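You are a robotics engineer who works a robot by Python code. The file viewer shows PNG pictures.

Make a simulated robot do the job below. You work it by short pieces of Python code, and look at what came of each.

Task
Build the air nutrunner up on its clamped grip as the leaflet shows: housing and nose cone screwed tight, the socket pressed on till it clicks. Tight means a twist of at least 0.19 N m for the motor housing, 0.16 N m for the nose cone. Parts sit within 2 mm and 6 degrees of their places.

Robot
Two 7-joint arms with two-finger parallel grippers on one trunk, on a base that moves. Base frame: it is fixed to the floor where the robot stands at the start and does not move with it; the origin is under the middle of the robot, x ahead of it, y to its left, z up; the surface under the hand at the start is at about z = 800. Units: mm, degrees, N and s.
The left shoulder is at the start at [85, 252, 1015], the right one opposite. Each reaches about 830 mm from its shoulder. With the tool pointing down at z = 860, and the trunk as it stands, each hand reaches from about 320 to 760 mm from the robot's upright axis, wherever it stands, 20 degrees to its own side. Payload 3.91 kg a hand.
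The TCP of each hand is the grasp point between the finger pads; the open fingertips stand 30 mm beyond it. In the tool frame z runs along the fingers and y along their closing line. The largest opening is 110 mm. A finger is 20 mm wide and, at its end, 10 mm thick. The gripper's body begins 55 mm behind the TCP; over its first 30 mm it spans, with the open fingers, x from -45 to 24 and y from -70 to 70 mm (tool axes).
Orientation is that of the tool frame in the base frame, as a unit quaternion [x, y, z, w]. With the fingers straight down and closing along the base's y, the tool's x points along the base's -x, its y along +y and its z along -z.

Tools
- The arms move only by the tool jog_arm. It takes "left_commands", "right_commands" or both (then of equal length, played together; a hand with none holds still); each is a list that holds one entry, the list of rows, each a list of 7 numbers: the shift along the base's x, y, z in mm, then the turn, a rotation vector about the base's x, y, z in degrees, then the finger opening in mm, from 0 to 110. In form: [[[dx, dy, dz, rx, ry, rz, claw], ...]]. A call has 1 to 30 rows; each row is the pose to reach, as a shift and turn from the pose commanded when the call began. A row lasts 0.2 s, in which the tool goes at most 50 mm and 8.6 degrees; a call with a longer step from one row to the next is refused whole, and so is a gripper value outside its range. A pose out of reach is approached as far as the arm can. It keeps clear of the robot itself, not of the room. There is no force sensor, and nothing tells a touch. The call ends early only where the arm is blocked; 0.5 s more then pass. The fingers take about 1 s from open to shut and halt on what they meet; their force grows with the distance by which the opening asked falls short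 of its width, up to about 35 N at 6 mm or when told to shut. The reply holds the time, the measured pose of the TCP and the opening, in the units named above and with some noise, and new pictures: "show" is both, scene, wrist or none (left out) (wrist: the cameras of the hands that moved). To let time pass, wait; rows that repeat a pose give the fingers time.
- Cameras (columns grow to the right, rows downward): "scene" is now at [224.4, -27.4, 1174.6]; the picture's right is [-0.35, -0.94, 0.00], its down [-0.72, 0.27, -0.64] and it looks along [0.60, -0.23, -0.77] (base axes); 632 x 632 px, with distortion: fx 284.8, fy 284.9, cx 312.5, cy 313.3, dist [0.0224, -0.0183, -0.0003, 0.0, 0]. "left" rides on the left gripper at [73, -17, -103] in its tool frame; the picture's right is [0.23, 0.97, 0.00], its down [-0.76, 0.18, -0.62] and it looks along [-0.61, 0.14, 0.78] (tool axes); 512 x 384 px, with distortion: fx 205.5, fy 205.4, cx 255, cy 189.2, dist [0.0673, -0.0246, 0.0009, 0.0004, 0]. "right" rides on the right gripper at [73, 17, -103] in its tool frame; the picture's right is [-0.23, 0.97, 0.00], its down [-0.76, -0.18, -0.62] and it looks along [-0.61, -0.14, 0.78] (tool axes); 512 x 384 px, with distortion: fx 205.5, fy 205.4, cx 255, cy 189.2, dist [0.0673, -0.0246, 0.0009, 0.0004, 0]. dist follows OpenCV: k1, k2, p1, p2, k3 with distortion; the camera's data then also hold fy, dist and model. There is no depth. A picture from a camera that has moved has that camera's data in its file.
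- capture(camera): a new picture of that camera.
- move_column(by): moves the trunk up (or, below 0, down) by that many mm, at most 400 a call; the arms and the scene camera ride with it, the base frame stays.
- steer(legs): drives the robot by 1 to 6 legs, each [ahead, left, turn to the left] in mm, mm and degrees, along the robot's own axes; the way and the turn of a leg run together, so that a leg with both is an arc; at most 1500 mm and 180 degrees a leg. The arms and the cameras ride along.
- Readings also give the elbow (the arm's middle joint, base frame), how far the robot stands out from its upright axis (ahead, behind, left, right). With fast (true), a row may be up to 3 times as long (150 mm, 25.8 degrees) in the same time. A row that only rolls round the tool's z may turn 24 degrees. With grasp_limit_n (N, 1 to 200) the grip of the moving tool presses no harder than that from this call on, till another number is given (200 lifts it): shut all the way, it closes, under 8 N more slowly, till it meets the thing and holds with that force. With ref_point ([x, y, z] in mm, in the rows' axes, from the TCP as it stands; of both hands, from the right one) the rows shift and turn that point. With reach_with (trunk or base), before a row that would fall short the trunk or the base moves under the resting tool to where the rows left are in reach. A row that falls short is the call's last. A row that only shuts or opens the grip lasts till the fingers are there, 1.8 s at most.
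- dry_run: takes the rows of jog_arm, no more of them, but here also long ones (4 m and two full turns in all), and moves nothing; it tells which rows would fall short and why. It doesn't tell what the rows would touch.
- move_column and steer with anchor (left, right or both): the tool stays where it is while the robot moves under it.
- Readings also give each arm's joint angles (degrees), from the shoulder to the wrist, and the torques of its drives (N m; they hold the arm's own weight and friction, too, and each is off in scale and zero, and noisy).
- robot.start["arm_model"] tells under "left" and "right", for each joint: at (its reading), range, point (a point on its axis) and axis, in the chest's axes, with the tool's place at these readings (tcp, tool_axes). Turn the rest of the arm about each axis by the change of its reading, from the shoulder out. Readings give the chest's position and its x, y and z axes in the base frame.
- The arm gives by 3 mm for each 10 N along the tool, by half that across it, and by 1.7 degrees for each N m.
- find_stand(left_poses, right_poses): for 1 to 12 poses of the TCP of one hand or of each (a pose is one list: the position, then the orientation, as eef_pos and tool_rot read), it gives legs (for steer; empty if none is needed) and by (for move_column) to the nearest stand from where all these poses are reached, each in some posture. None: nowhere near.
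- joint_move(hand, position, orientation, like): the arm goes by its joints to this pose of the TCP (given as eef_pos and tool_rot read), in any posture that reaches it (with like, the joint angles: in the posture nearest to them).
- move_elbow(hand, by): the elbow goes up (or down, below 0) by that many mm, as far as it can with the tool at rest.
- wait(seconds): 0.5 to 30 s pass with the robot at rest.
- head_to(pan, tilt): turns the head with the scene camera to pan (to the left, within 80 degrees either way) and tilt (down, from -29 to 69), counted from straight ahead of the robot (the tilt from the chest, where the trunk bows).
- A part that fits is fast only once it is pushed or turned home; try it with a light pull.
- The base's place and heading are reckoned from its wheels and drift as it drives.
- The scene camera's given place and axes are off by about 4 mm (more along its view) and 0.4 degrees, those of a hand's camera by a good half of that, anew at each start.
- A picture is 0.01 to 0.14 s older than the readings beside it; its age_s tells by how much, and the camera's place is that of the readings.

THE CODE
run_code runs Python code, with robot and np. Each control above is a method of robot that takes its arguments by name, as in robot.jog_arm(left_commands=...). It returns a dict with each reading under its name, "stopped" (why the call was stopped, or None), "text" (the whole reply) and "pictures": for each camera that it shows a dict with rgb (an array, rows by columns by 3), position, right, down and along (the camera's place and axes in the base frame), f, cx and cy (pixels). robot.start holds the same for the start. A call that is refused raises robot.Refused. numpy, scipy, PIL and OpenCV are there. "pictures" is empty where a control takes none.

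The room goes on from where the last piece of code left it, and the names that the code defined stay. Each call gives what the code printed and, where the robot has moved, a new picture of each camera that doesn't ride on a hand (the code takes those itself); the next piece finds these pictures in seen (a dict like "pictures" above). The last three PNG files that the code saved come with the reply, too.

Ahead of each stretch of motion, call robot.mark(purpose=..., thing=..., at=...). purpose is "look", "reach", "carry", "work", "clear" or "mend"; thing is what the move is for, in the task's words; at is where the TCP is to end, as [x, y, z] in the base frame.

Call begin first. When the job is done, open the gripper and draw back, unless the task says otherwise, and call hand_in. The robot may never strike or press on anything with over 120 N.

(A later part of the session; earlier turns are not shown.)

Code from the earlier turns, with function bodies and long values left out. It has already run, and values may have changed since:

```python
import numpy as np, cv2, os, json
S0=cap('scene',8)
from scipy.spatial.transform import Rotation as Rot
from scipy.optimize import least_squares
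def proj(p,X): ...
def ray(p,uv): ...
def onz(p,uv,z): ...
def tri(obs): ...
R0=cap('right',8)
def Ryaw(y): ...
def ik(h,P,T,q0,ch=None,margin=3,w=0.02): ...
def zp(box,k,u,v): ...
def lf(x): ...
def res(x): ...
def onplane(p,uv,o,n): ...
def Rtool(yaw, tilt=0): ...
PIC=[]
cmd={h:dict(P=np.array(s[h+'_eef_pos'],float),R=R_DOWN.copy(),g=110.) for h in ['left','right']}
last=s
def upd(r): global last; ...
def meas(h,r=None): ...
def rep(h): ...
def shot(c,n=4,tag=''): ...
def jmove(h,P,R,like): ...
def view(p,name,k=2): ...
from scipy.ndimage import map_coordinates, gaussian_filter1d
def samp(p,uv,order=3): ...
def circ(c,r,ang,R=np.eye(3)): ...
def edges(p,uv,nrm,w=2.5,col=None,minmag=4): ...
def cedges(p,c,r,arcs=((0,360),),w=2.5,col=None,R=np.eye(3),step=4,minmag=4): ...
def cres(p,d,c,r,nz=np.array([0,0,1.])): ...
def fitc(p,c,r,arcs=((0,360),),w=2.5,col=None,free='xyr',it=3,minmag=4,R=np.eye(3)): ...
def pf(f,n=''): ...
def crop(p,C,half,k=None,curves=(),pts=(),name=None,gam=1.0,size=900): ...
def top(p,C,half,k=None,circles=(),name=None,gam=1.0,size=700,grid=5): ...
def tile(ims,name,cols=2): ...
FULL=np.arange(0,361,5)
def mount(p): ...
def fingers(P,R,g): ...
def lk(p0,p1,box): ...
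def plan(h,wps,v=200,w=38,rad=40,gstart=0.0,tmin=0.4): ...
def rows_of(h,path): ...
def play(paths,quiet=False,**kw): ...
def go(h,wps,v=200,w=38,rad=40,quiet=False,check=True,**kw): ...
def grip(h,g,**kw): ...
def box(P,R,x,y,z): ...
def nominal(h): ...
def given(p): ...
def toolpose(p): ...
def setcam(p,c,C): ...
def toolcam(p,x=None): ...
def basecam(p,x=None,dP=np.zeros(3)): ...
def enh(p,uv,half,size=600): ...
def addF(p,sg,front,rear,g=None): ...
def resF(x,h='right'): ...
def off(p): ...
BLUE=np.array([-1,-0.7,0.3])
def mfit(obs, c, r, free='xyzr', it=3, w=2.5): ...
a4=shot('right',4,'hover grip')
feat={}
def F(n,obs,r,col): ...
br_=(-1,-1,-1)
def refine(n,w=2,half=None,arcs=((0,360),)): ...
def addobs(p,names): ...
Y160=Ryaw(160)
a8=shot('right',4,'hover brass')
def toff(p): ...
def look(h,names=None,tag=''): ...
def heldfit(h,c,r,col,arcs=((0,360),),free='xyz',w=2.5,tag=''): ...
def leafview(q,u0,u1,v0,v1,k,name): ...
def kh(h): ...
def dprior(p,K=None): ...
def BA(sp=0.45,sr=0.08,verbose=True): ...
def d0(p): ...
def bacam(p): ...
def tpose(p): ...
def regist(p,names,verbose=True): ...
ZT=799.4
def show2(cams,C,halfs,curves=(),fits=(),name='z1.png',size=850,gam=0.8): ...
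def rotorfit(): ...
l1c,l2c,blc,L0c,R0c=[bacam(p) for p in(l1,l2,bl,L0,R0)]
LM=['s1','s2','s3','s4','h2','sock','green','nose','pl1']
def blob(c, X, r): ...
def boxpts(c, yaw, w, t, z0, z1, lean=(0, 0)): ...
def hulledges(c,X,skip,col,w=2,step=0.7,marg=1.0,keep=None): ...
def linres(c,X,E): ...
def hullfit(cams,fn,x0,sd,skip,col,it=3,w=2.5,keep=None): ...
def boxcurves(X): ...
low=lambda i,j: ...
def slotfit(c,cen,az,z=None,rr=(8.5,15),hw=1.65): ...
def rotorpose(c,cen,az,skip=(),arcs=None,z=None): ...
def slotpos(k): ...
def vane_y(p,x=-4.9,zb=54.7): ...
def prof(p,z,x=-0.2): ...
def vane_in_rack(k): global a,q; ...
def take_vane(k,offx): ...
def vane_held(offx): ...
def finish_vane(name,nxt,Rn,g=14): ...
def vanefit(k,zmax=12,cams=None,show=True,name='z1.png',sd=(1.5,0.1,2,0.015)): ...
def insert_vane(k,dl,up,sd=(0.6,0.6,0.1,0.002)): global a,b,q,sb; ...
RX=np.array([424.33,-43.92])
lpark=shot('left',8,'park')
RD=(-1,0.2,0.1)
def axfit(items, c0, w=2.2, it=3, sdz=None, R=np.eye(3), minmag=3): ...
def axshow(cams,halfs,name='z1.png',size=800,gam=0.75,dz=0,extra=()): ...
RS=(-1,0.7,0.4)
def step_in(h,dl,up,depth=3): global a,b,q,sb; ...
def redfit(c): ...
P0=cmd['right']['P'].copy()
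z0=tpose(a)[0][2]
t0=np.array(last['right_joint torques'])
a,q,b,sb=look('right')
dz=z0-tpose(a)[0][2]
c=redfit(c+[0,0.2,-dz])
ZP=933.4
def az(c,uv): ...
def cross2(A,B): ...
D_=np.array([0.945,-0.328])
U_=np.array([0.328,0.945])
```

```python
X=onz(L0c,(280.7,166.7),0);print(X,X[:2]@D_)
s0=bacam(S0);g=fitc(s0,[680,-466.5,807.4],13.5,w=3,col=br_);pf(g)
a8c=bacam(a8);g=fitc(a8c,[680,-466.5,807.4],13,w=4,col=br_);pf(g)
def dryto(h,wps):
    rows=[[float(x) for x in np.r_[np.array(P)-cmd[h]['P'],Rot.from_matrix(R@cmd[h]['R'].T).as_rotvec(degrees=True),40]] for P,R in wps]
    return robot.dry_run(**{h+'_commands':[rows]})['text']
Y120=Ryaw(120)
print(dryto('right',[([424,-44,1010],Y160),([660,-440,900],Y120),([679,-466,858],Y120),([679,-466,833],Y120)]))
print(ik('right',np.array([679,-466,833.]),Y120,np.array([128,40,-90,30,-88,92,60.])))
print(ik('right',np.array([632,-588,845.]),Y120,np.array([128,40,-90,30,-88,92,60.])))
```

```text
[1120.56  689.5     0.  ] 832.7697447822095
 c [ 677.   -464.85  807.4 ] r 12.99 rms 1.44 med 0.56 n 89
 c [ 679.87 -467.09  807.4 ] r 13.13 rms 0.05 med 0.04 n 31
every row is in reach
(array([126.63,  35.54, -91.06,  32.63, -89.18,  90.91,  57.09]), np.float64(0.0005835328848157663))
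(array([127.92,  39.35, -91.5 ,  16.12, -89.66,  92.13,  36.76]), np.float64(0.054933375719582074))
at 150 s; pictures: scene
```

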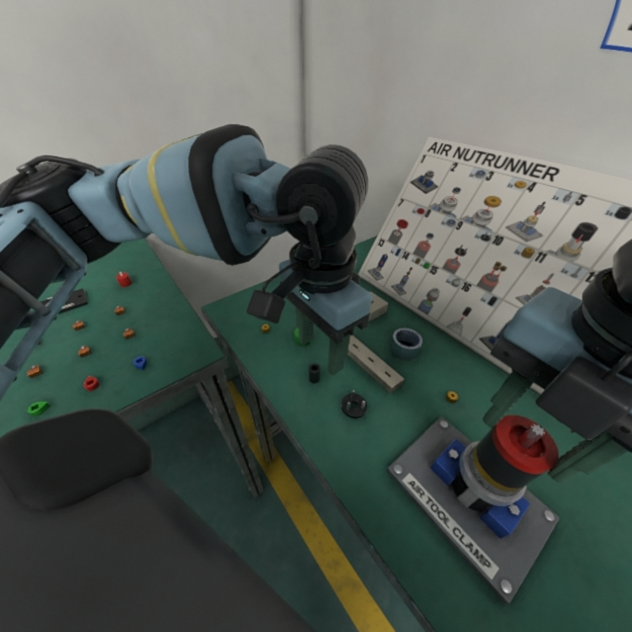

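```python
def darkline(c,p0,p1,n=9):
    p0=np.array(p0,float);p1=np.array(p1,float);d=(p1-p0)/np.linalg.norm(p1-p0);nn=np.array([d[1],-d[0]]);t=np.arange(-4,4.01,0.1);out=[]
    for s_ in np.linspace(0,1,n):
        o=p0+s_*(p1-p0);I=gaussian_filter1d(samp(c,o+t[:,None]*nn).mean(1),5);out.append(o+t[I.argmin()]*nn)
    D=ray(c,np.array(out));A=np.degrees(np.arctan2(D[:,1],D[:,0]));print(A.round(2));a_=np.radians(np.median(A));return c['position'][:2],np.array([np.cos(a_),np.sin(a_)])
A1=darkline(L0c,(286,198),(289.5,220));A2=darkline(bacam(R0),(476,193.5),(505,216));A3=darkline(blc,(365,20),(345,255))
for A,B in((A1,A2),(A1,A3),(A2,A3)):
    X=cross2(A,B);print(X,X@D_)
E=onz(s0,[(295,215.3),(490,212)],ZT);e_=(E[0]-E[1])[:2];e_/=np.linalg.norm(e_);print(E,np.degrees(np.arctan2(e_[1],e_[0])))
Ea=onz(bacam(PIC[3]),[(20,22),(135,152)],ZT);print(Ea,Ea[:,:2]@D_)
for P,yaw,t in[((676,-465,833),-19,8),((676,-465,833),-25,8),((629,-587,845),-19,8),((629,-587,845),-35,10)]:
    print(ik('right',np.array(P,float),Rtool(yaw,t),np.array([128,45,-90,45,-88,92,-160.])))
```

```text
[25.85 25.79 25.82 25.76 25.7  25.58 25.64 25.66 25.61]
[45.27 45.22 45.25 45.18 45.23 45.21 45.25 45.23 45.25]
[34.83 34.7  34.8  34.75 34.82 34.72 34.73 34.69 34.63]
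[1127.29  689.32] 839.1931893962944
[1133.81  692.46] 844.3247636453583
[1122.91  684.9 ] 836.5014992986621
[[ 816.9  -209.39  799.4 ]
 [ 664.33 -652.39  799.4 ]] 70.99567979178481
[[ 769.86 -366.19  799.4 ]
 [ 809.64 -227.3   799.4 ]] [847.62 839.66]
(array([ 126.59,   44.87,  -90.87,   52.03,  -92.83,   83.58, -153.65]), np.float64(0.003926822169644741))
(array([ 126.71,   44.58,  -91.15,   51.98,  -93.39,   83.9 , -147.39]), np.float64(0.004991927445922371))
(array([ 128.85,   54.29,  -92.79,   46.12,  -90.2 ,   83.71, -169.  ]), np.float64(0.8097601001622011))
(array([ 128.06,   55.3 ,  -91.15,   49.64,  -94.46,   83.31, -150.45]), np.float64(0.005438684207865235))
at 150 s; pictures: none, as the robot has not moved
```

```python
T3=Rtool(-19,6);B2=np.array([679.9,-467.0,807.4])
Pg=B2+[0,0,-4]-30*T3[:,2];Ph=Pg-20*T3[:,2]
print('box to wall',840-(Pg+T3@[-45,0,-55])[:2]@D_)
robot.mark(purpose='reach',thing='second bearing',at=Pg.round(1).tolist())
P0=cmd['right']['P'].copy()
pth=plan('right',[(P0+[0,0,50],None),([500,-200,985],Ryaw(235)),([590,-370,930],Rtool(320,4)),(Ph-45*T3[:,2]+[-8,3,0],T3),(Ph,T3)],v=200,w=42,rad=25)
sub=[pth[int(k)] for k in np.linspace(0,len(pth)-1,12)]
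rows=[];acc=np.zeros(3)
print([ik('right',P,R,np.array([130,40,-88,80,-85,92,110-270*i/11]))[0].round()[[3,5,6]].tolist() for i,(P,R,g) in enumerate(sub)])
play({'right':[(P0,Y160,56),(P0,Y160,62)]+[(P,R,62 if P[1]>-120 else 42) for P,R,g in pth]})
a=shot('right',6,'hover brg2');q=bacam(a);view(a,'z1.png')
g=fitc(q,B2,10.77,w=3,col=-BLUE,free='xyz');pf(g);pf(fitc(q,B2,10.77,w=3,col=-BLUE,free='xyr'));print(toff(a))
b=shot('scene',6);sb=regist(b,LM)
```

```text
box to wall 8.439122991823751
[[108.0, 99.0, 110.0], [105.0, 101.0, 101.0], [106.0, 101.0, 80.0], [105.0, 103.0, 47.0], [104.0, 104.0, 24.0], [102.0, 104.0, 2.0], [98.0, 105.0, -32.0], [94.0, 104.0, -55.0], [90.0, 102.0, -78.0], [81.0, 99.0, -114.0], [62.0, 94.0, -142.0], [49.0, 87.0, -156.0]]
NOTE ["right joints allow a turn about the tool's z of: [300.0, -40.0]"]
NOTE ["right joints allow a turn about the tool's z of: [320.0, -10.0]"]
right t 157.5 pos [ 674.7 -466.4  854. ] err [-0.26 -1.1   0.87] rot err [-0.03  0.08  0.09] open 41.7 stopped None
   q [126.7, 43.0, -86.7, 48.2, -94.5, 88.7, -156.0] tau [19.09, 0.71, 5.7, -0.38, -0.1, 0.08, 0.0] chest [69.0, -0.3, 1024.0] [-3.2, 0.6, 0.3]
 c [ 678.79 -467.54  807.31] r 10.77 rms 0.11 med 0.06 n 90
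 c [ 678.74 -467.51  807.4 ] r 10.76 rms 0.11 med 0.06 n 90
[ 0.03 -0.6  -0.14]
regist scene [ 0.19 -0.35 -0.2  -0.09  0.01 -0.05] {'s1': 0.13, 's2': 0.15, 's3': 0.1, 's4': 0.03, 'h2': 0.23, 'pl1': 0.09}
at 158 s; pictures: scene, z1.png
```

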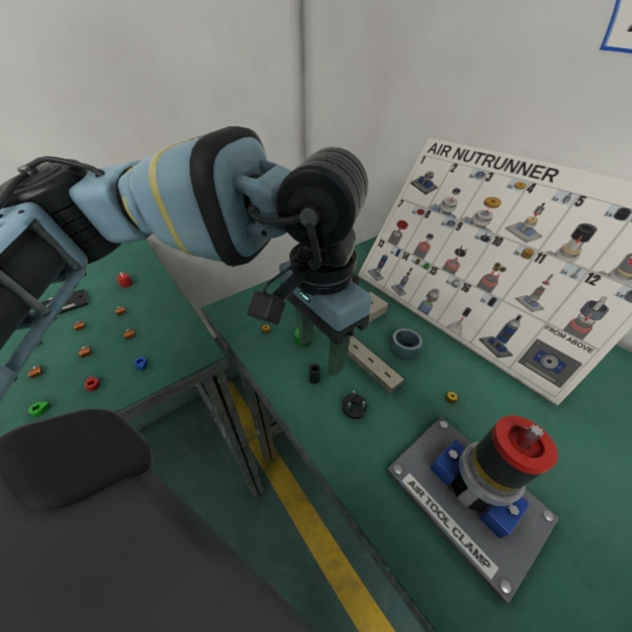

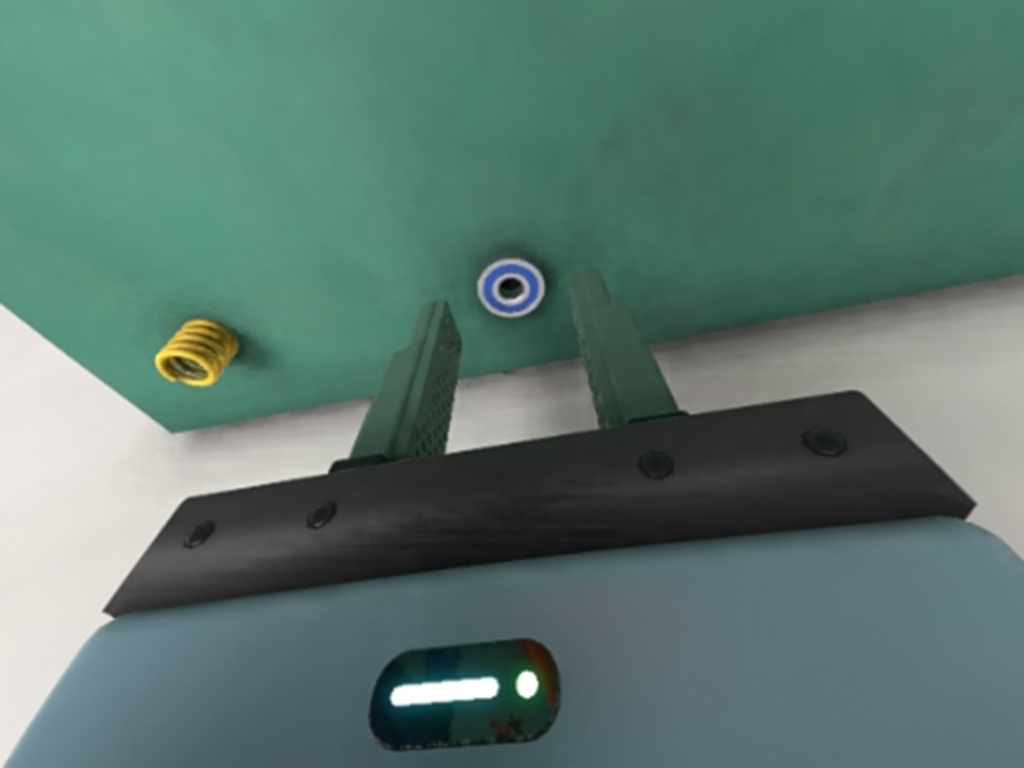

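```python
abrg2=a
B2=np.array([678.77,-467.52,807.35])
Pg=B2+[0,0,-3.8]-30*T3[:,2]-toff(a)
go('right',[(Pg,T3,36)],v=50,quiet=True)
grip('right',0,grasp_limit_n=22,quiet=True);print(last['right_opening'])
p_=shot('right',6,'grip brg2');qq=bacam(p_);P,R=tpose(p_)
g=fitc(qq,B2,10.8,w=2.5,col=-BLUE,free='xyz');pf(g);held=R.T@(g['c']-P);print(held)
Ph=np.r_[RX,952.6+3+8]-T3@held+[0.4,0.4,0.5]
robot.mark(purpose='carry',thing='second bearing',at=(Ph-[0,0,27]).round(1).tolist())
P0=cmd['right']['P'].copy()
go('right',[(P0-50*T3[:,2]+[-10,3,0],None),(Ph+[45,-80,20],None),(Ph+[0,0,20],None),(Ph,None)],v=160,rad=30)
a,q,b,sb=look('right');P,R=tpose(a);c0=P+R@held;print(c0,toff(a))
tile([crop(q,c0-[0,0,10],45,size=800),crop(sb,c0-[0,0,10],40,size=800)],'z1.png')
```

```text
NOTE ["right joints allow a turn about the tool's z of: [320.0, -10.0]"]
NOTE ["right joints allow a turn about the tool's z of: [320.0, -10.0]"]
24.2
 c [ 678.99 -466.74  808.05] r 10.80 rms 0.11 med 0.04 n 90
[-0.12  0.11 25.1 ]
NOTE ["right joints allow a turn about the tool's z of: [250.0, -100.0]"]
right t 164.3 pos [422.2 -42.2 989.3] err [0.1  0.53 0.25] rot err [-0.05 -0.04  0.09] open 24.2 stopped None
   q [145.5, 20.4, -81.6, 109.5, -72.4, 99.7, -69.8] tau [14.99, 1.64, 7.1, -3.09, -0.15, 0.21, 0.01] chest [69.3, 1.5, 1021.3] [-3.2, 0.6, 0.3]
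regist right [ 0.   -0.65 -0.34  0.05 -0.04  0.03] {'s1': 0.02, 's2': 0.17, 's3': 0.08, 's4': 0.28, 'nose': 0.2, 'pl1': 0.07}
regist scene [-0.04 -0.4   0.13 -0.08  0.02 -0.03] {'s1': 0.11, 's2': 0.18, 's3': 0.19, 's4': 0.05, 'h2': 0.16, 'pl1': 0.12}
[424.37 -44.21 963.28] [-0.37 -0.72 -0.82]
at 164 s; pictures: scene, z1.png
```

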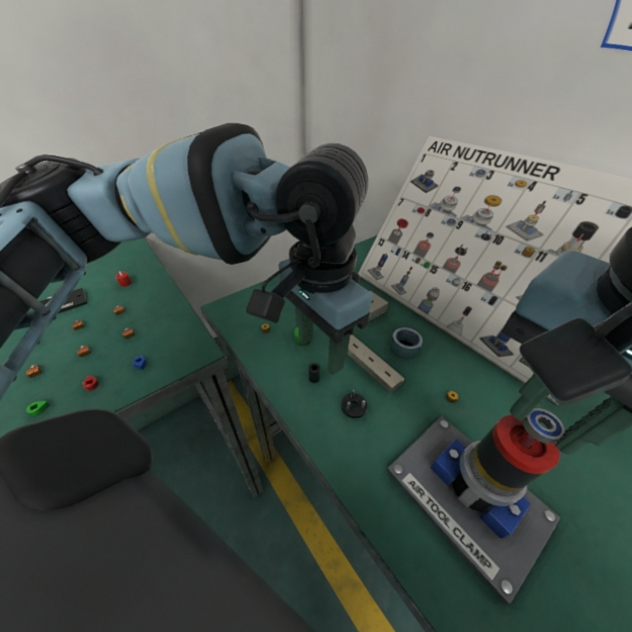

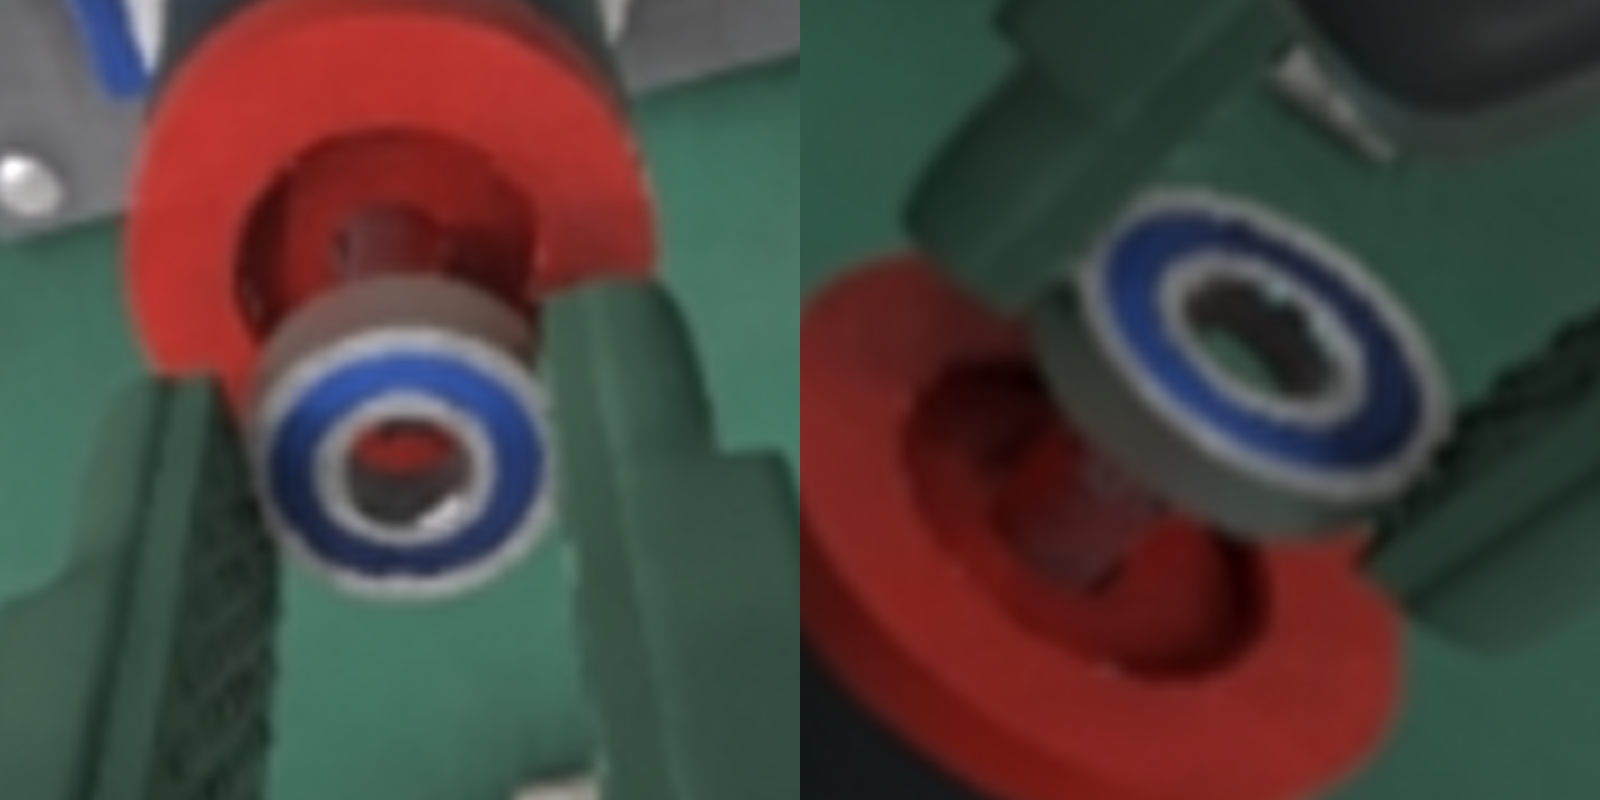

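```python
def tiltfit(items,c0,w=2,it=3,minmag=3,sdz=None):
    x=np.r_[np.array(c0,float),0,0];z0=x[2]
    RR=lambda v:Rot.from_rotvec([v[3],v[4],0],degrees=True).as_matrix()
    for k in range(it):
        R=RR(x);E=[cedges(p,x[:3]+dz*R[:,2],r,arcs,w if k==0 else 1.4,col,R,minmag=minmag) for p,dz,r,arcs,col in items]
        D=[ray(i[0],e) if len(e) else None for i,e in zip(items,E)]
        def parts(v):
            R=RR(v);return [cres(p,d,v[:3]+dz*R[:,2],r,R[:,2])*p['f']/np.linalg.norm(p['position']-v[:3]) if d is not None else np.zeros(0) for (p,dz,r,_,_),d in zip(items,D)]
        o=least_squares(lambda v:np.concatenate(parts(v)+([[(v[2]-z0)/sdz]] if sdz else [])),x,loss='soft_l1',f_scale=0.2);x=o.x
    print('tiltfit',x,[('%.2f/%d'%(np.median(y),len(y)) if len(y) else '-') for y in parts(x)])
    axfit.last=(items,E,x[:3],RR(x));return x
ALL=((0,360),)
def brgitems(): return [(q,0,10.8,ALL,-BLUE),(q,0,7.27,ALL,BLUE),(sb,0,10.75,ALL,-BLUE),(sb,0,7.3,ALL,BLUE)]
x=tiltfit(brgitems(),c0);c=axfit(brgitems(),c0)
axshow([q,sb],[30,28],dz=0)
pf(fitc(q,np.r_[RX,ZP],24,arcs=((75,260),),col=RD,w=2,free='xy'),'red in hand')
pf(fitc(q,np.r_[RX,ZP],24,arcs=((75,260),),col=RD,w=2,free='xyz'),'red in hand')
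pf(fitc(sb,np.r_[RX,ZP],24,arcs=((70,280),),col=RD,w=2,free='xy'),'red in scene')
```

```text
tiltfit [424.79 -44.19 962.81  -0.45  -0.7 ] ['-0.03/90', '0.00/90', '-0.02/90', '0.03/90']
axfit [424.61 -44.1  963.08] ['0.03/90', '0.06/90', '0.05/90', '0.08/90']
red in hand c [424.4  -44.56 933.4 ] r 24.00 rms 0.29 med 0.12 n 40
red in hand c [423.89 -44.08 935.21] r 24.00 rms 0.23 med 0.05 n 40
red in scene c [424.37 -44.28 933.4 ] r 24.00 rms 0.23 med 0.10 n 42
at 164 s; pictures: z1.png
```

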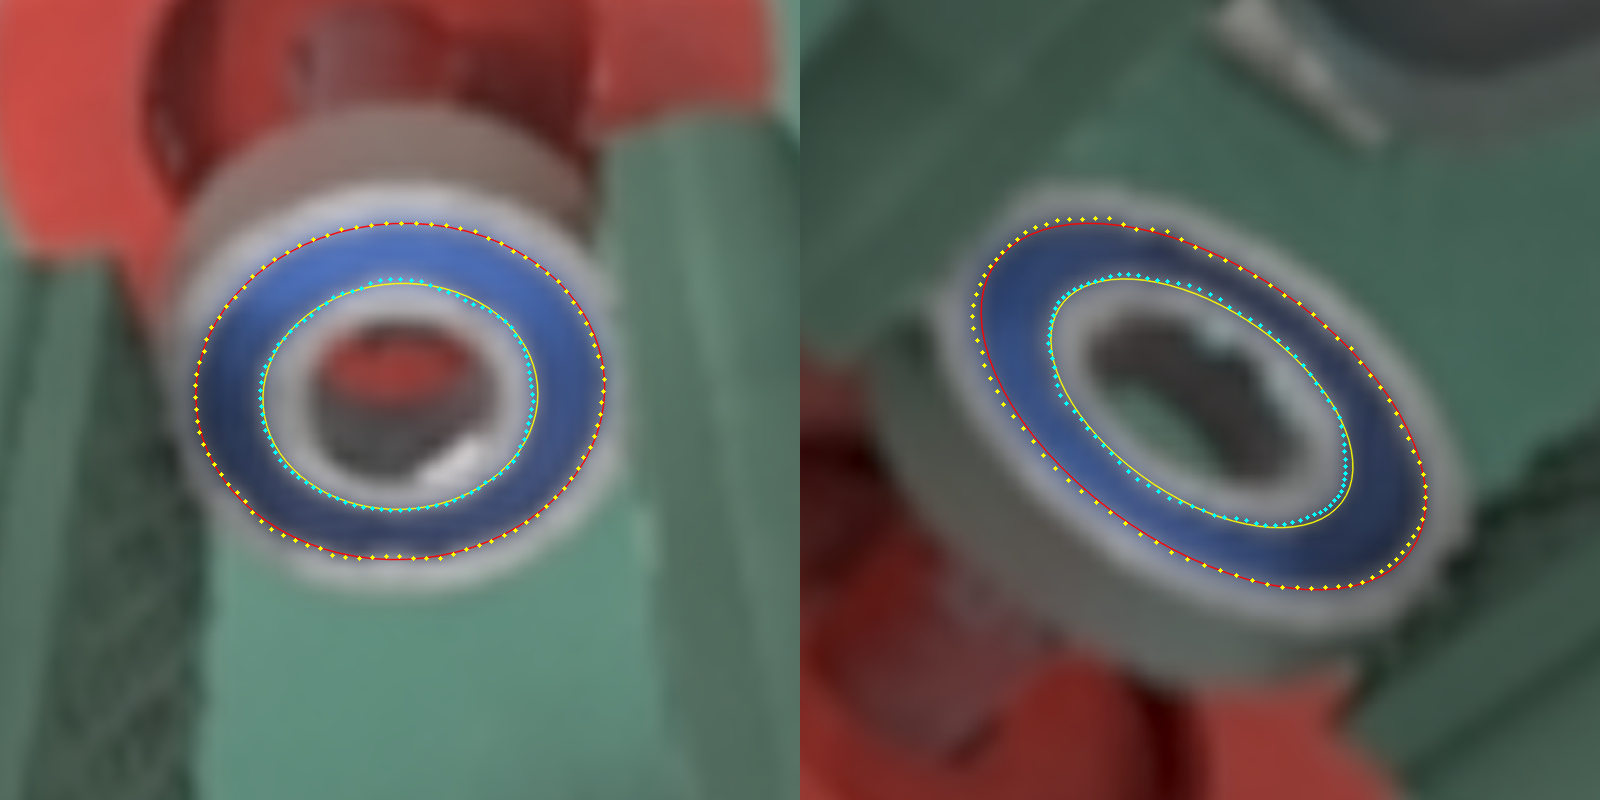

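```python
dz=step_in('right',[-0.25,0.0],2.5)
c=axfit(brgitems(),c+[-0.25,0,-dz])
if dz>4.6:
    P0=cmd['right']['P'].copy();z0=tpose(a)[0][2];t0=np.array(last['right_joint torques'])
    P,R=tpose(a);tipz=(P+R@[10,0,30])[2];d=tipz-(ZP+0.6);print('low corner',tipz,'down',d)
    go('right',[(P0+[0,0,-d],None)],v=18,quiet=True)
    a,q,b,sb=look('right');dz=z0-tpose(a)[0][2];print(dz,(np.array(last['right_joint torques'])-t0).round(2),toff(a))
    c=c+[0,0,-dz];print(c)
tile([crop(q,c,45,size=800,curves=[circ(c,13,FULL)]),crop(sb,c,40,size=800,curves=[circ(c,13,FULL)])],'z1.png')
```

```text
NOTE ["right joints allow a turn about the tool's z of: [250.0, -100.0]"]
regist right [ 0.13 -1.39 -0.15  0.01 -0.03  0.09] {'s1': 0.03, 's2': 0.21, 's3': 0.14, 's4': 0.23, 'nose': 0.2, 'pl1': 0.12}
regist scene [-0.04 -0.42 -0.04 -0.09  0.02 -0.02] {'s1': 0.1, 's2': 0.19, 's3': 0.22, 's4': 0.02, 'h2': 0.04, 'sock': 0.08, 'pl1': 0.18}
went down 4.97 of 5.50 dtau [ 0.02  1.06  0.07 -0.26 -0.01  0.19 -0.04] [-0.04 -1.16 -0.3 ]
axfit [424.87 -44.56 957.91] ['0.04/90', '0.08/90', '0.05/90', '0.14/90']
low corner 952.3751015554386 down 18.37510155543862
NOTE ["right joints allow a turn about the tool's z of: [250.0, -100.0]"]
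regist right [ 0.37 -1.34 -0.5   0.07 -0.06  0.08] {'s1': 0.04, 's2': 0.15, 's3': 0.15, 's4': 0.22, 'nose': 0.28, 'pl1': 0.18}
regist scene [-0.05 -0.4   0.13 -0.07  0.02 -0.03] {'s1': 0.09, 's2': 0.2, 's3': 0.19, 's4': 0.05, 'h2': 0.15, 'pl1': 0.13}
18.726140122274956 [ 0.18 -0.28  0.11  0.38  0.05 -0.18  0.03] [-0.15 -1.18 -0.65]
[424.87 -44.56 939.18]
at 168 s; pictures: scene, z1.png
```

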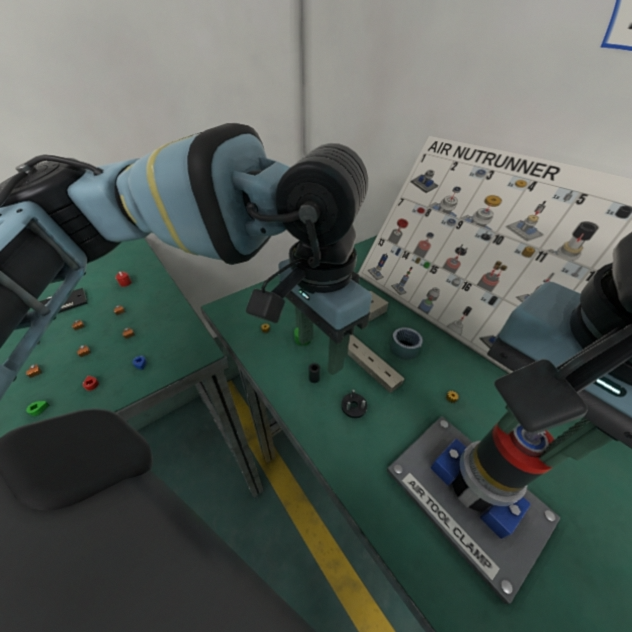

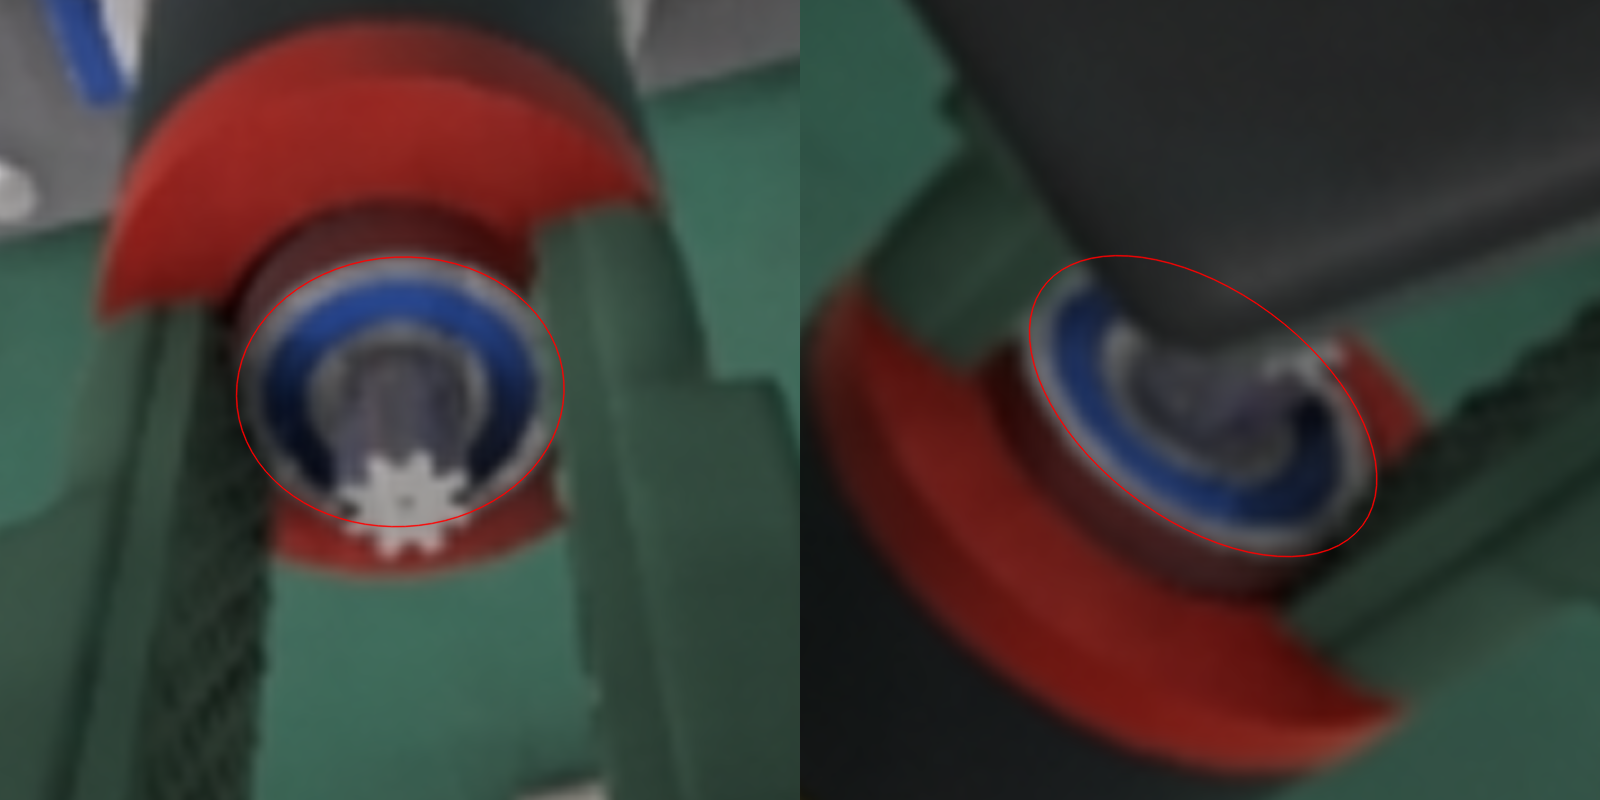

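```python
Ym19=Ryaw(-19)
robot.mark(purpose='clear',thing='second bearing',at=[576,-355,858])
P0=cmd['right']['P'].copy()
play({'right':[(P0,T3,34),(P0+[0,0,1],T3,38)]+[(P,R,38 if P[1]>-120 else 30) for P,R,g in plan('right',[(P0+[-3,1,48],None),([560,-325,915],Ym19),([575.7,-355,858],Ym19)],v=230,rad=30)]})
b=shot('scene',8,'brg2 in');sb=regist(b,LM)
x=axfit([(sb,0,10.75,((10,300),),-BLUE),(sb,0,7.3,((40,280),),BLUE)],np.r_[RX,936.5],w=3);
for z in(935.4,937.4): pf(fitc(sb,np.r_[RX,z],10.75,arcs=((10,300),),col=-BLUE,w=3,free='xy'))
pf(fitc(sb,np.r_[RX,ZP],24,arcs=((10,300),),col=RD,w=2,free='xy'),'red in scene')
axshow([sb],[45])
apl2=shot('right',6,'hover pl2');crop(bacam(apl2),feat['pl2']['X'],25,size=600,name='z2.png');
```

```text
NOTE ["right joints allow a turn about the tool's z of: [300.0, -40.0]"]
right t 171.2 pos [ 575.7 -355.6  857.3] err [ 0.  -0.6 -0.7] rot err [ 0.13  0.09 -0.  ] open 30.1 stopped None
   q [127.1, 53.9, -87.0, 87.8, -88.8, 94.7, -127.0] tau [17.0, 1.31, 7.91, -0.72, -0.05, 0.25, 0.03] chest [69.0, -0.9, 1023.2] [-3.2, 0.6, 0.3]
regist scene [ 0.21 -0.31 -0.2  -0.08  0.01 -0.05] {'s1': 0.14, 's2': 0.14, 's3': 0.1, 's4': 0.05, 'h2': 0.23, 'pl1': 0.09}
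axfit [424.36 -43.98 937.76] ['0.00/73', '-0.02/60']
 c [426.23 -44.87 935.4 ] r 10.75 rms 0.15 med 0.11 n 73
 c [424.67 -44.14 937.4 ] r 10.75 rms 0.09 med 0.07 n 73
red in scene c [424.42 -44.19 933.4 ] r 24.00 rms 0.18 med 0.10 n 66
at 171 s; pictures: scene, z1.png, z2.png
```

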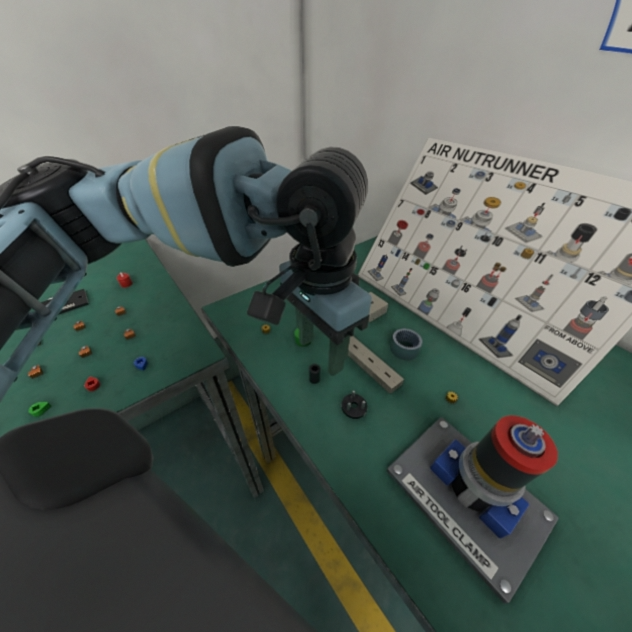

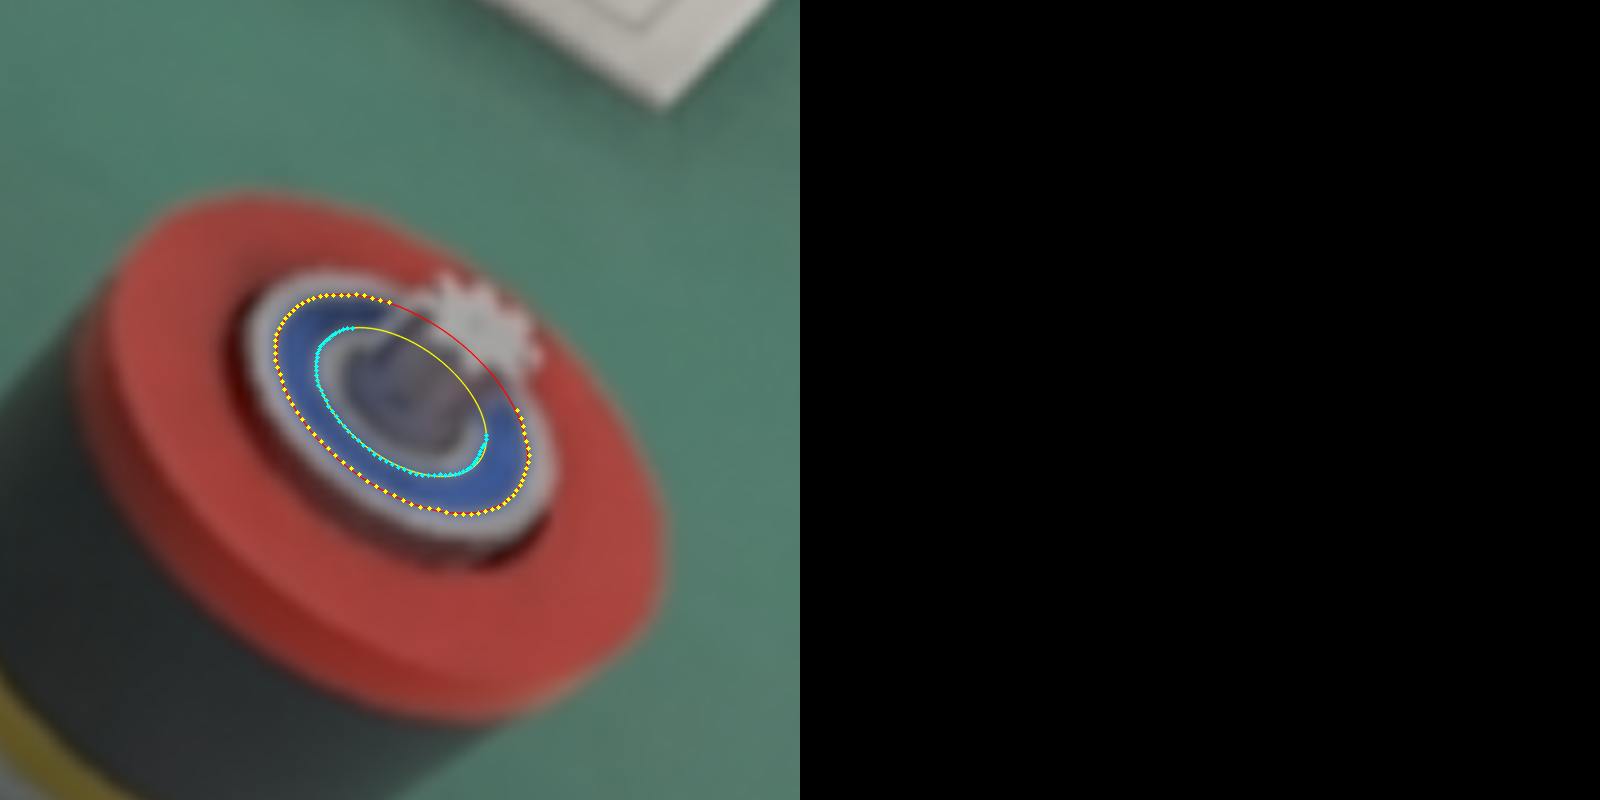

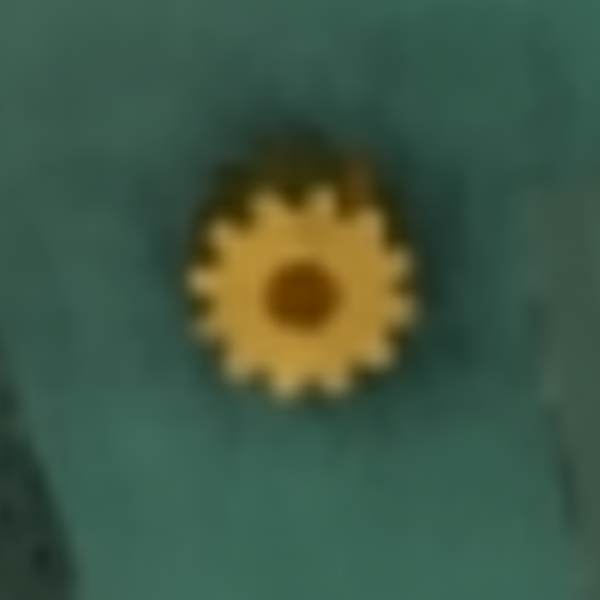

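```python
ZB2=937.7
lp=regist(lpark,LM+['pl3'])
a4c=bacam(a4);R0c=bacam(R0)
cams=[lp,a4c,R0c,blc]
C=np.array([441.5,121,803.5])
tile([crop(c,C+[0,0,5],h,size=600,gam=0.6) for c,h in zip(cams,(28,25,18,18))],'z1.png')
tile([top(c,C,26,size=600,gam=0.6) for c in cams],'z2.png')
```

```text
regist left [ 0.22 -0.23 -0.89  0.01 -0.02 -0.  ] {'s1': 0.08, 's3': 0.09, 'sock': 0.03, 'green': 0.04, 'pl3': 0.04}
at 171 s; pictures: z1.png, z2.png
```

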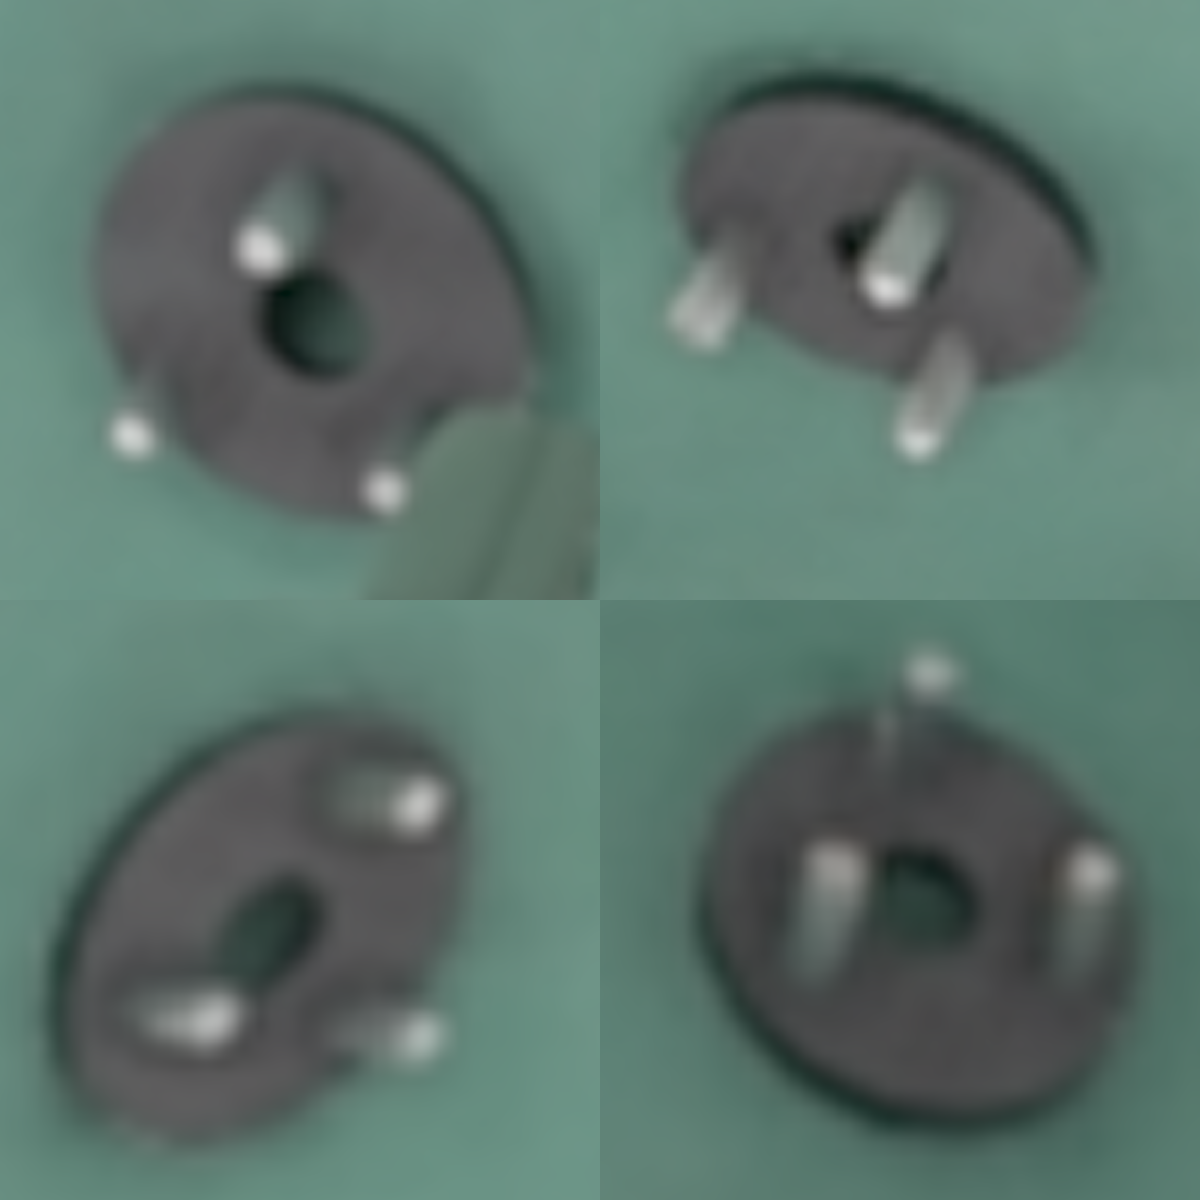

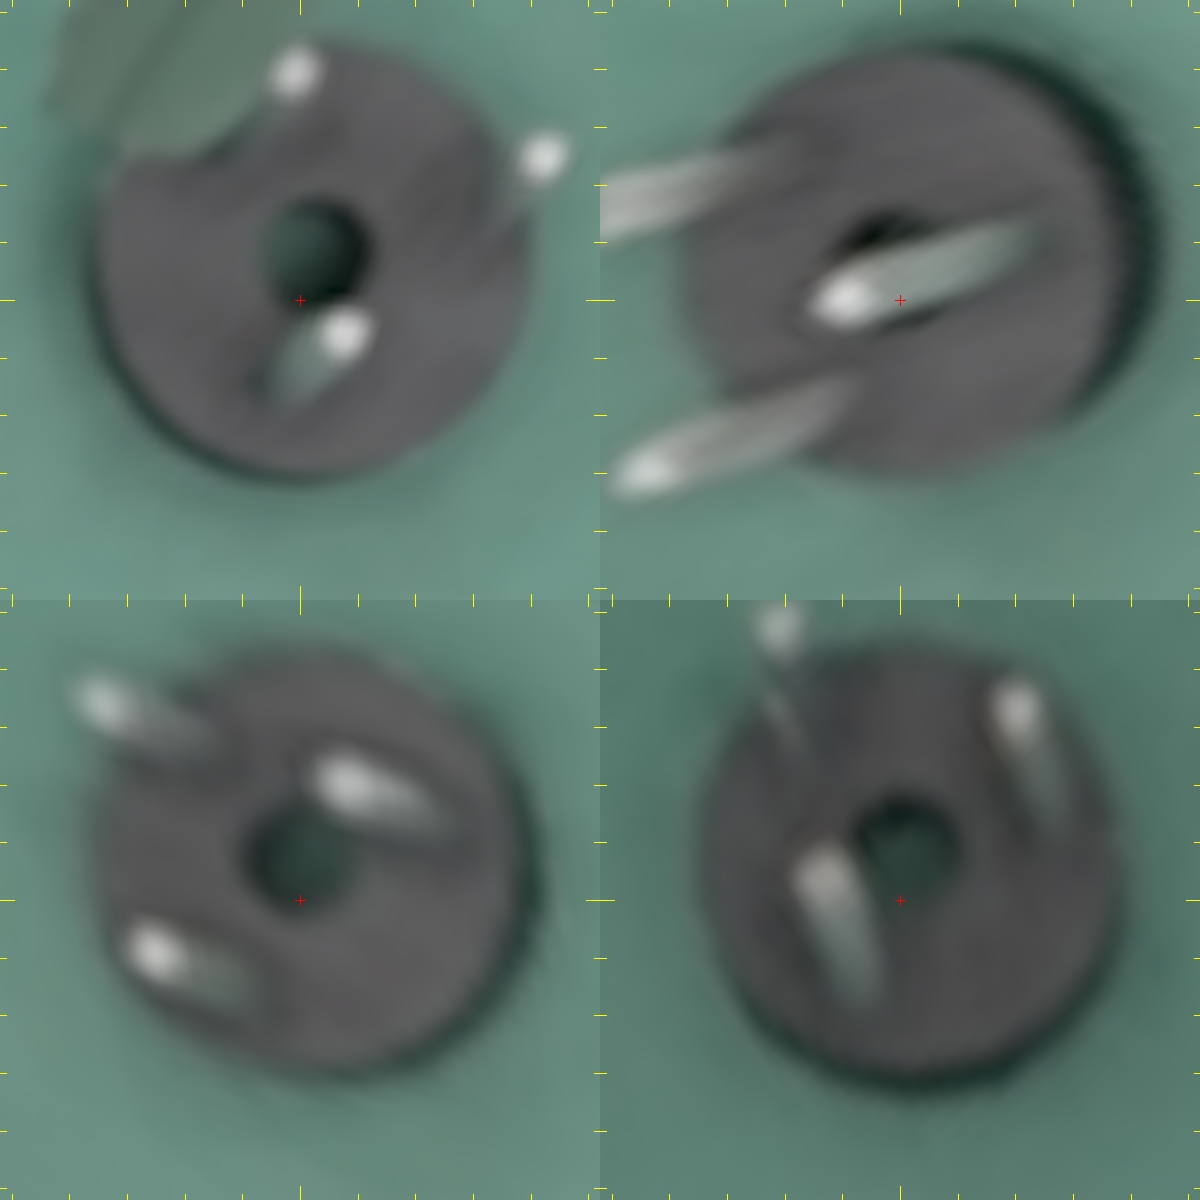

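```python
def peak(c,uv,r=2.2):
    uv=np.array(uv,float);g=np.arange(-r,r+.01,0.1);U,V_=np.meshgrid(g,g)
    for i in range(4):
        I=samp(c,np.stack([uv[0]+U,uv[1]+V_],-1)).min(-1);m=U**2+V_**2<r*r
        w=np.clip(I-(I[m].max()*0.75+np.percentile(I[m],10)*0.25),0,None)*m;uv+=[(w*U).sum()/w.sum(),(w*V_).sum()/w.sum()]
    return uv
def cp(c,h,xy): return proj(c,C+[0,0,5])+(np.array(xy)-300)/(600/(2*h))
pins=[]
for obs in ([(0,(261,248)),(1,(318,443)),(2,(420,203)),(3,(236,262))],[(0,(132,436)),(1,(288,290)),(2,(214,420)),(3,(492,270))],[(0,(385,490)),(1,(103,335)),(2,(420,438)),(3,(331,73))]):
    X,e=tri([(cams[i],peak(cams[i],cp(cams[i],(28,25,18,18)[i],xy))) for i,xy in obs]);pins.append(X);print(X,np.round(e,1).tolist())
pins=np.array(pins);pc=pins.mean(0);print(pc,np.linalg.norm((pins-pc)[:,:2],axis=1),np.degrees(np.arctan2(*(pins-pc)[:,1::-1].T)))
GD=(-1,0.8,-0.3)
m=mfit([(lp,((100,330),),GD),(a4c,((-120,20),(80,100)),GD),(R0c,((90,330),),GD),(blc,((90,300),),GD)],[444.7,120.2,803],19,w=2);pf(m)
m2=mfit([(lp,((110,230),),br_),(a4c,((-110,10),),br_),(R0c,((200,290),),br_),(blc,((130,240),),br_)],m['c'],19,w=1.5);pf(m2)
```

```text
[433.19 124.06 820.97] [[0.2, -0.2], [-0.0, 0.1], [-0.0, -0.0], [0.2, 0.0]]
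[447.16 108.1  821.08] [[0.1, -0.0], [-0.0, -0.1], [0.1, -0.1], [0.2, 0.0]]
[453.91 127.87 820.68] [[0.2, -0.2], [-0.7, 0.4], [-0.4, 0.1], [0.1, 0.3]]
[444.76 120.01 820.91] [12.25 12.15 12.07] [160.71 -78.57  40.64]
 c [444.77 120.34 803.25] r 17.83 rms 0.15 med 0.07 n 99
 c [444.89 120.34 803.84] r 17.99 rms 0.12 med 0.07 n 99
at 171 s; pictures: none, as the robot has not moved
```

```python
CC=np.array([444.8,120.25,803.6])
robot.mark(purpose='reach',thing='planet carrier',at=[444.8,120.3,830])
go('left',[(CC+[1,4,80],Ym19,50),(CC+[0.6,0.7,44],Ym19,50)],v=130,rad=25)
a=shot('left',8,'hover carrier');q=regist(a,LM+['pl3'])
def pinfit(cams,c,az0,dz=17.3,rp=12.1,fixz=True,use=(0,1,2)):
    ob=[]
    for cam in cams:
        for k in use:
            a_=np.radians(az0+120*k);uv=proj(cam,c+[rp*np.cos(a_),rp*np.sin(a_),dz]);ob.append((cam,k,peak(cam,uv,2.6)))
    f=lambda x:np.concatenate([proj(cam,x[:3]+[rp*np.cos(np.radians(x[3]+120*k)),rp*np.sin(np.radians(x[3]+120*k)),dz])-uv for cam,k,uv in ob]+[[(x[2]-c[2])*(3 if fixz else 0.01)]])
    o=least_squares(f,np.r_[c,az0],loss='soft_l1',f_scale=0.3);print('pinfit',o.x,o.fun.round(2));return o.x
x=pinfit([q],CC,40.9)
g=fitc(q,CC,18,w=2,col=GD,minmag=2,arcs=((-80,50),(110,210)));pf(g)
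crop(q,CC+[0,0,5],40,size=700,gam=0.6,curves=[circ(g['c'],g['r'],FULL)],pts=[g['e']],name='z1.png');print(toff(a))
```

```text
NOTE ["left joints allow a turn about the tool's z of: [50.0, -290.0]"]
left t 172.8 pos [446.  121.2 847.3] err [ 0.6   0.25 -0.3 ] rot err [-0.13 -0.09 -0.  ] open 50.0 stopped None
   q [127.6, 35.5, -88.1, 117.5, -86.7, 91.9, -116.9] tau [15.57, -0.08, 8.84, 0.09, -0.05, 0.15, 0.06] chest [69.9, 1.1, 1023.5] [-3.2, 0.6, 0.3]
regist left [ 0.23 -0.19 -0.61  0.04 -0.03 -0.  ] {'s3': 0.04, 'sock': 0.1, 'green': 0.06}
pinfit [444.99 120.1  803.6   40.99] [-0.02 -0.1  -0.01  0.12  0.03 -0.04  0.01]
 c [445.25 119.98 803.6 ] r 18.76 rms 0.31 med 0.06 n 28
[ 0.03 -0.86 -0.52]
at 173 s; pictures: scene, z1.png
```

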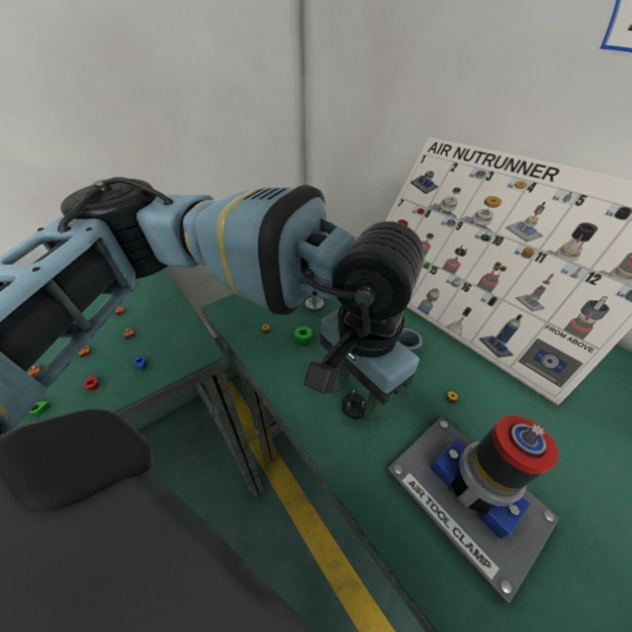

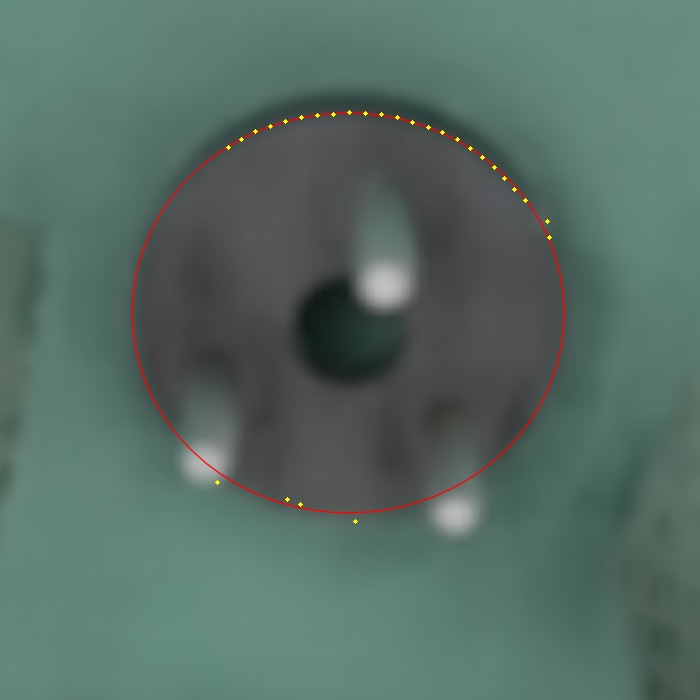

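```python
Pg=np.r_[x[:2],829.8]-toff(a);t0=np.array(last['left_joint torques'])
go('left',[(Pg,Ym19,46)],v=35,quiet=True);print((np.array(last['left_joint torques'])-t0).round(2))
grip('left',0,grasp_limit_n=22,quiet=True);print(last['left_opening'])
robot.mark(purpose='carry',thing='planet carrier',at=[424.3,-44,968])
go('left',[(Pg+[0,0,45],None)],v=60)
p_=shot('left',8,'carrier held');qq=bacam(p_);P,R=tpose(p_)
x=pinfit([qq],P+[0,0,-26.1],40.9,fixz=False);x=pinfit([qq],P+[0,0,-26.1],40.9);held=R.T@(x[:3]-P);print(held)
crop(qq,x[:3]+[0,0,5],42,size=700,gam=0.6,curves=[circ(x[:3],18.7,FULL),circ(x[:3],5.2,FULL)],name='z1.png');
```

```text
NOTE ["left joints allow a turn about the tool's z of: [50.0, -290.0]"]
[-0.11 -0.2  -0.13  0.26  0.06  0.02  0.04]
NOTE ["left joints allow a turn about the tool's z of: [50.0, -290.0]"]
36.6
NOTE ["left joints allow a turn about the tool's z of: [50.0, -290.0]"]
left t 177.1 pos [445.8 120.5 875.2] err [ 0.83 -0.46 -0.12] rot err [-0.11  0.02 -0.  ] open 36.5 stopped None
   q [129.7, 35.4, -85.4, 117.0, -83.4, 94.7, -117.0] tau [15.86, -0.63, 8.96, -0.6, 0.06, 0.32, 0.1] chest [69.9, 1.0, 1023.5] [-3.2, 0.6, 0.3]
pinfit [444.76 120.45 848.65  41.18] [ 0.16  0.07 -0.11  0.1  -0.03 -0.2  -0.  ]
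pinfit [444.54 120.47 848.99  41.2 ] [ 0.21  0.11 -0.09  0.06 -0.07 -0.17 -0.01]
[ 0.21 -0.11 26.1 ]
at 177 s; pictures: scene, z1.png
```

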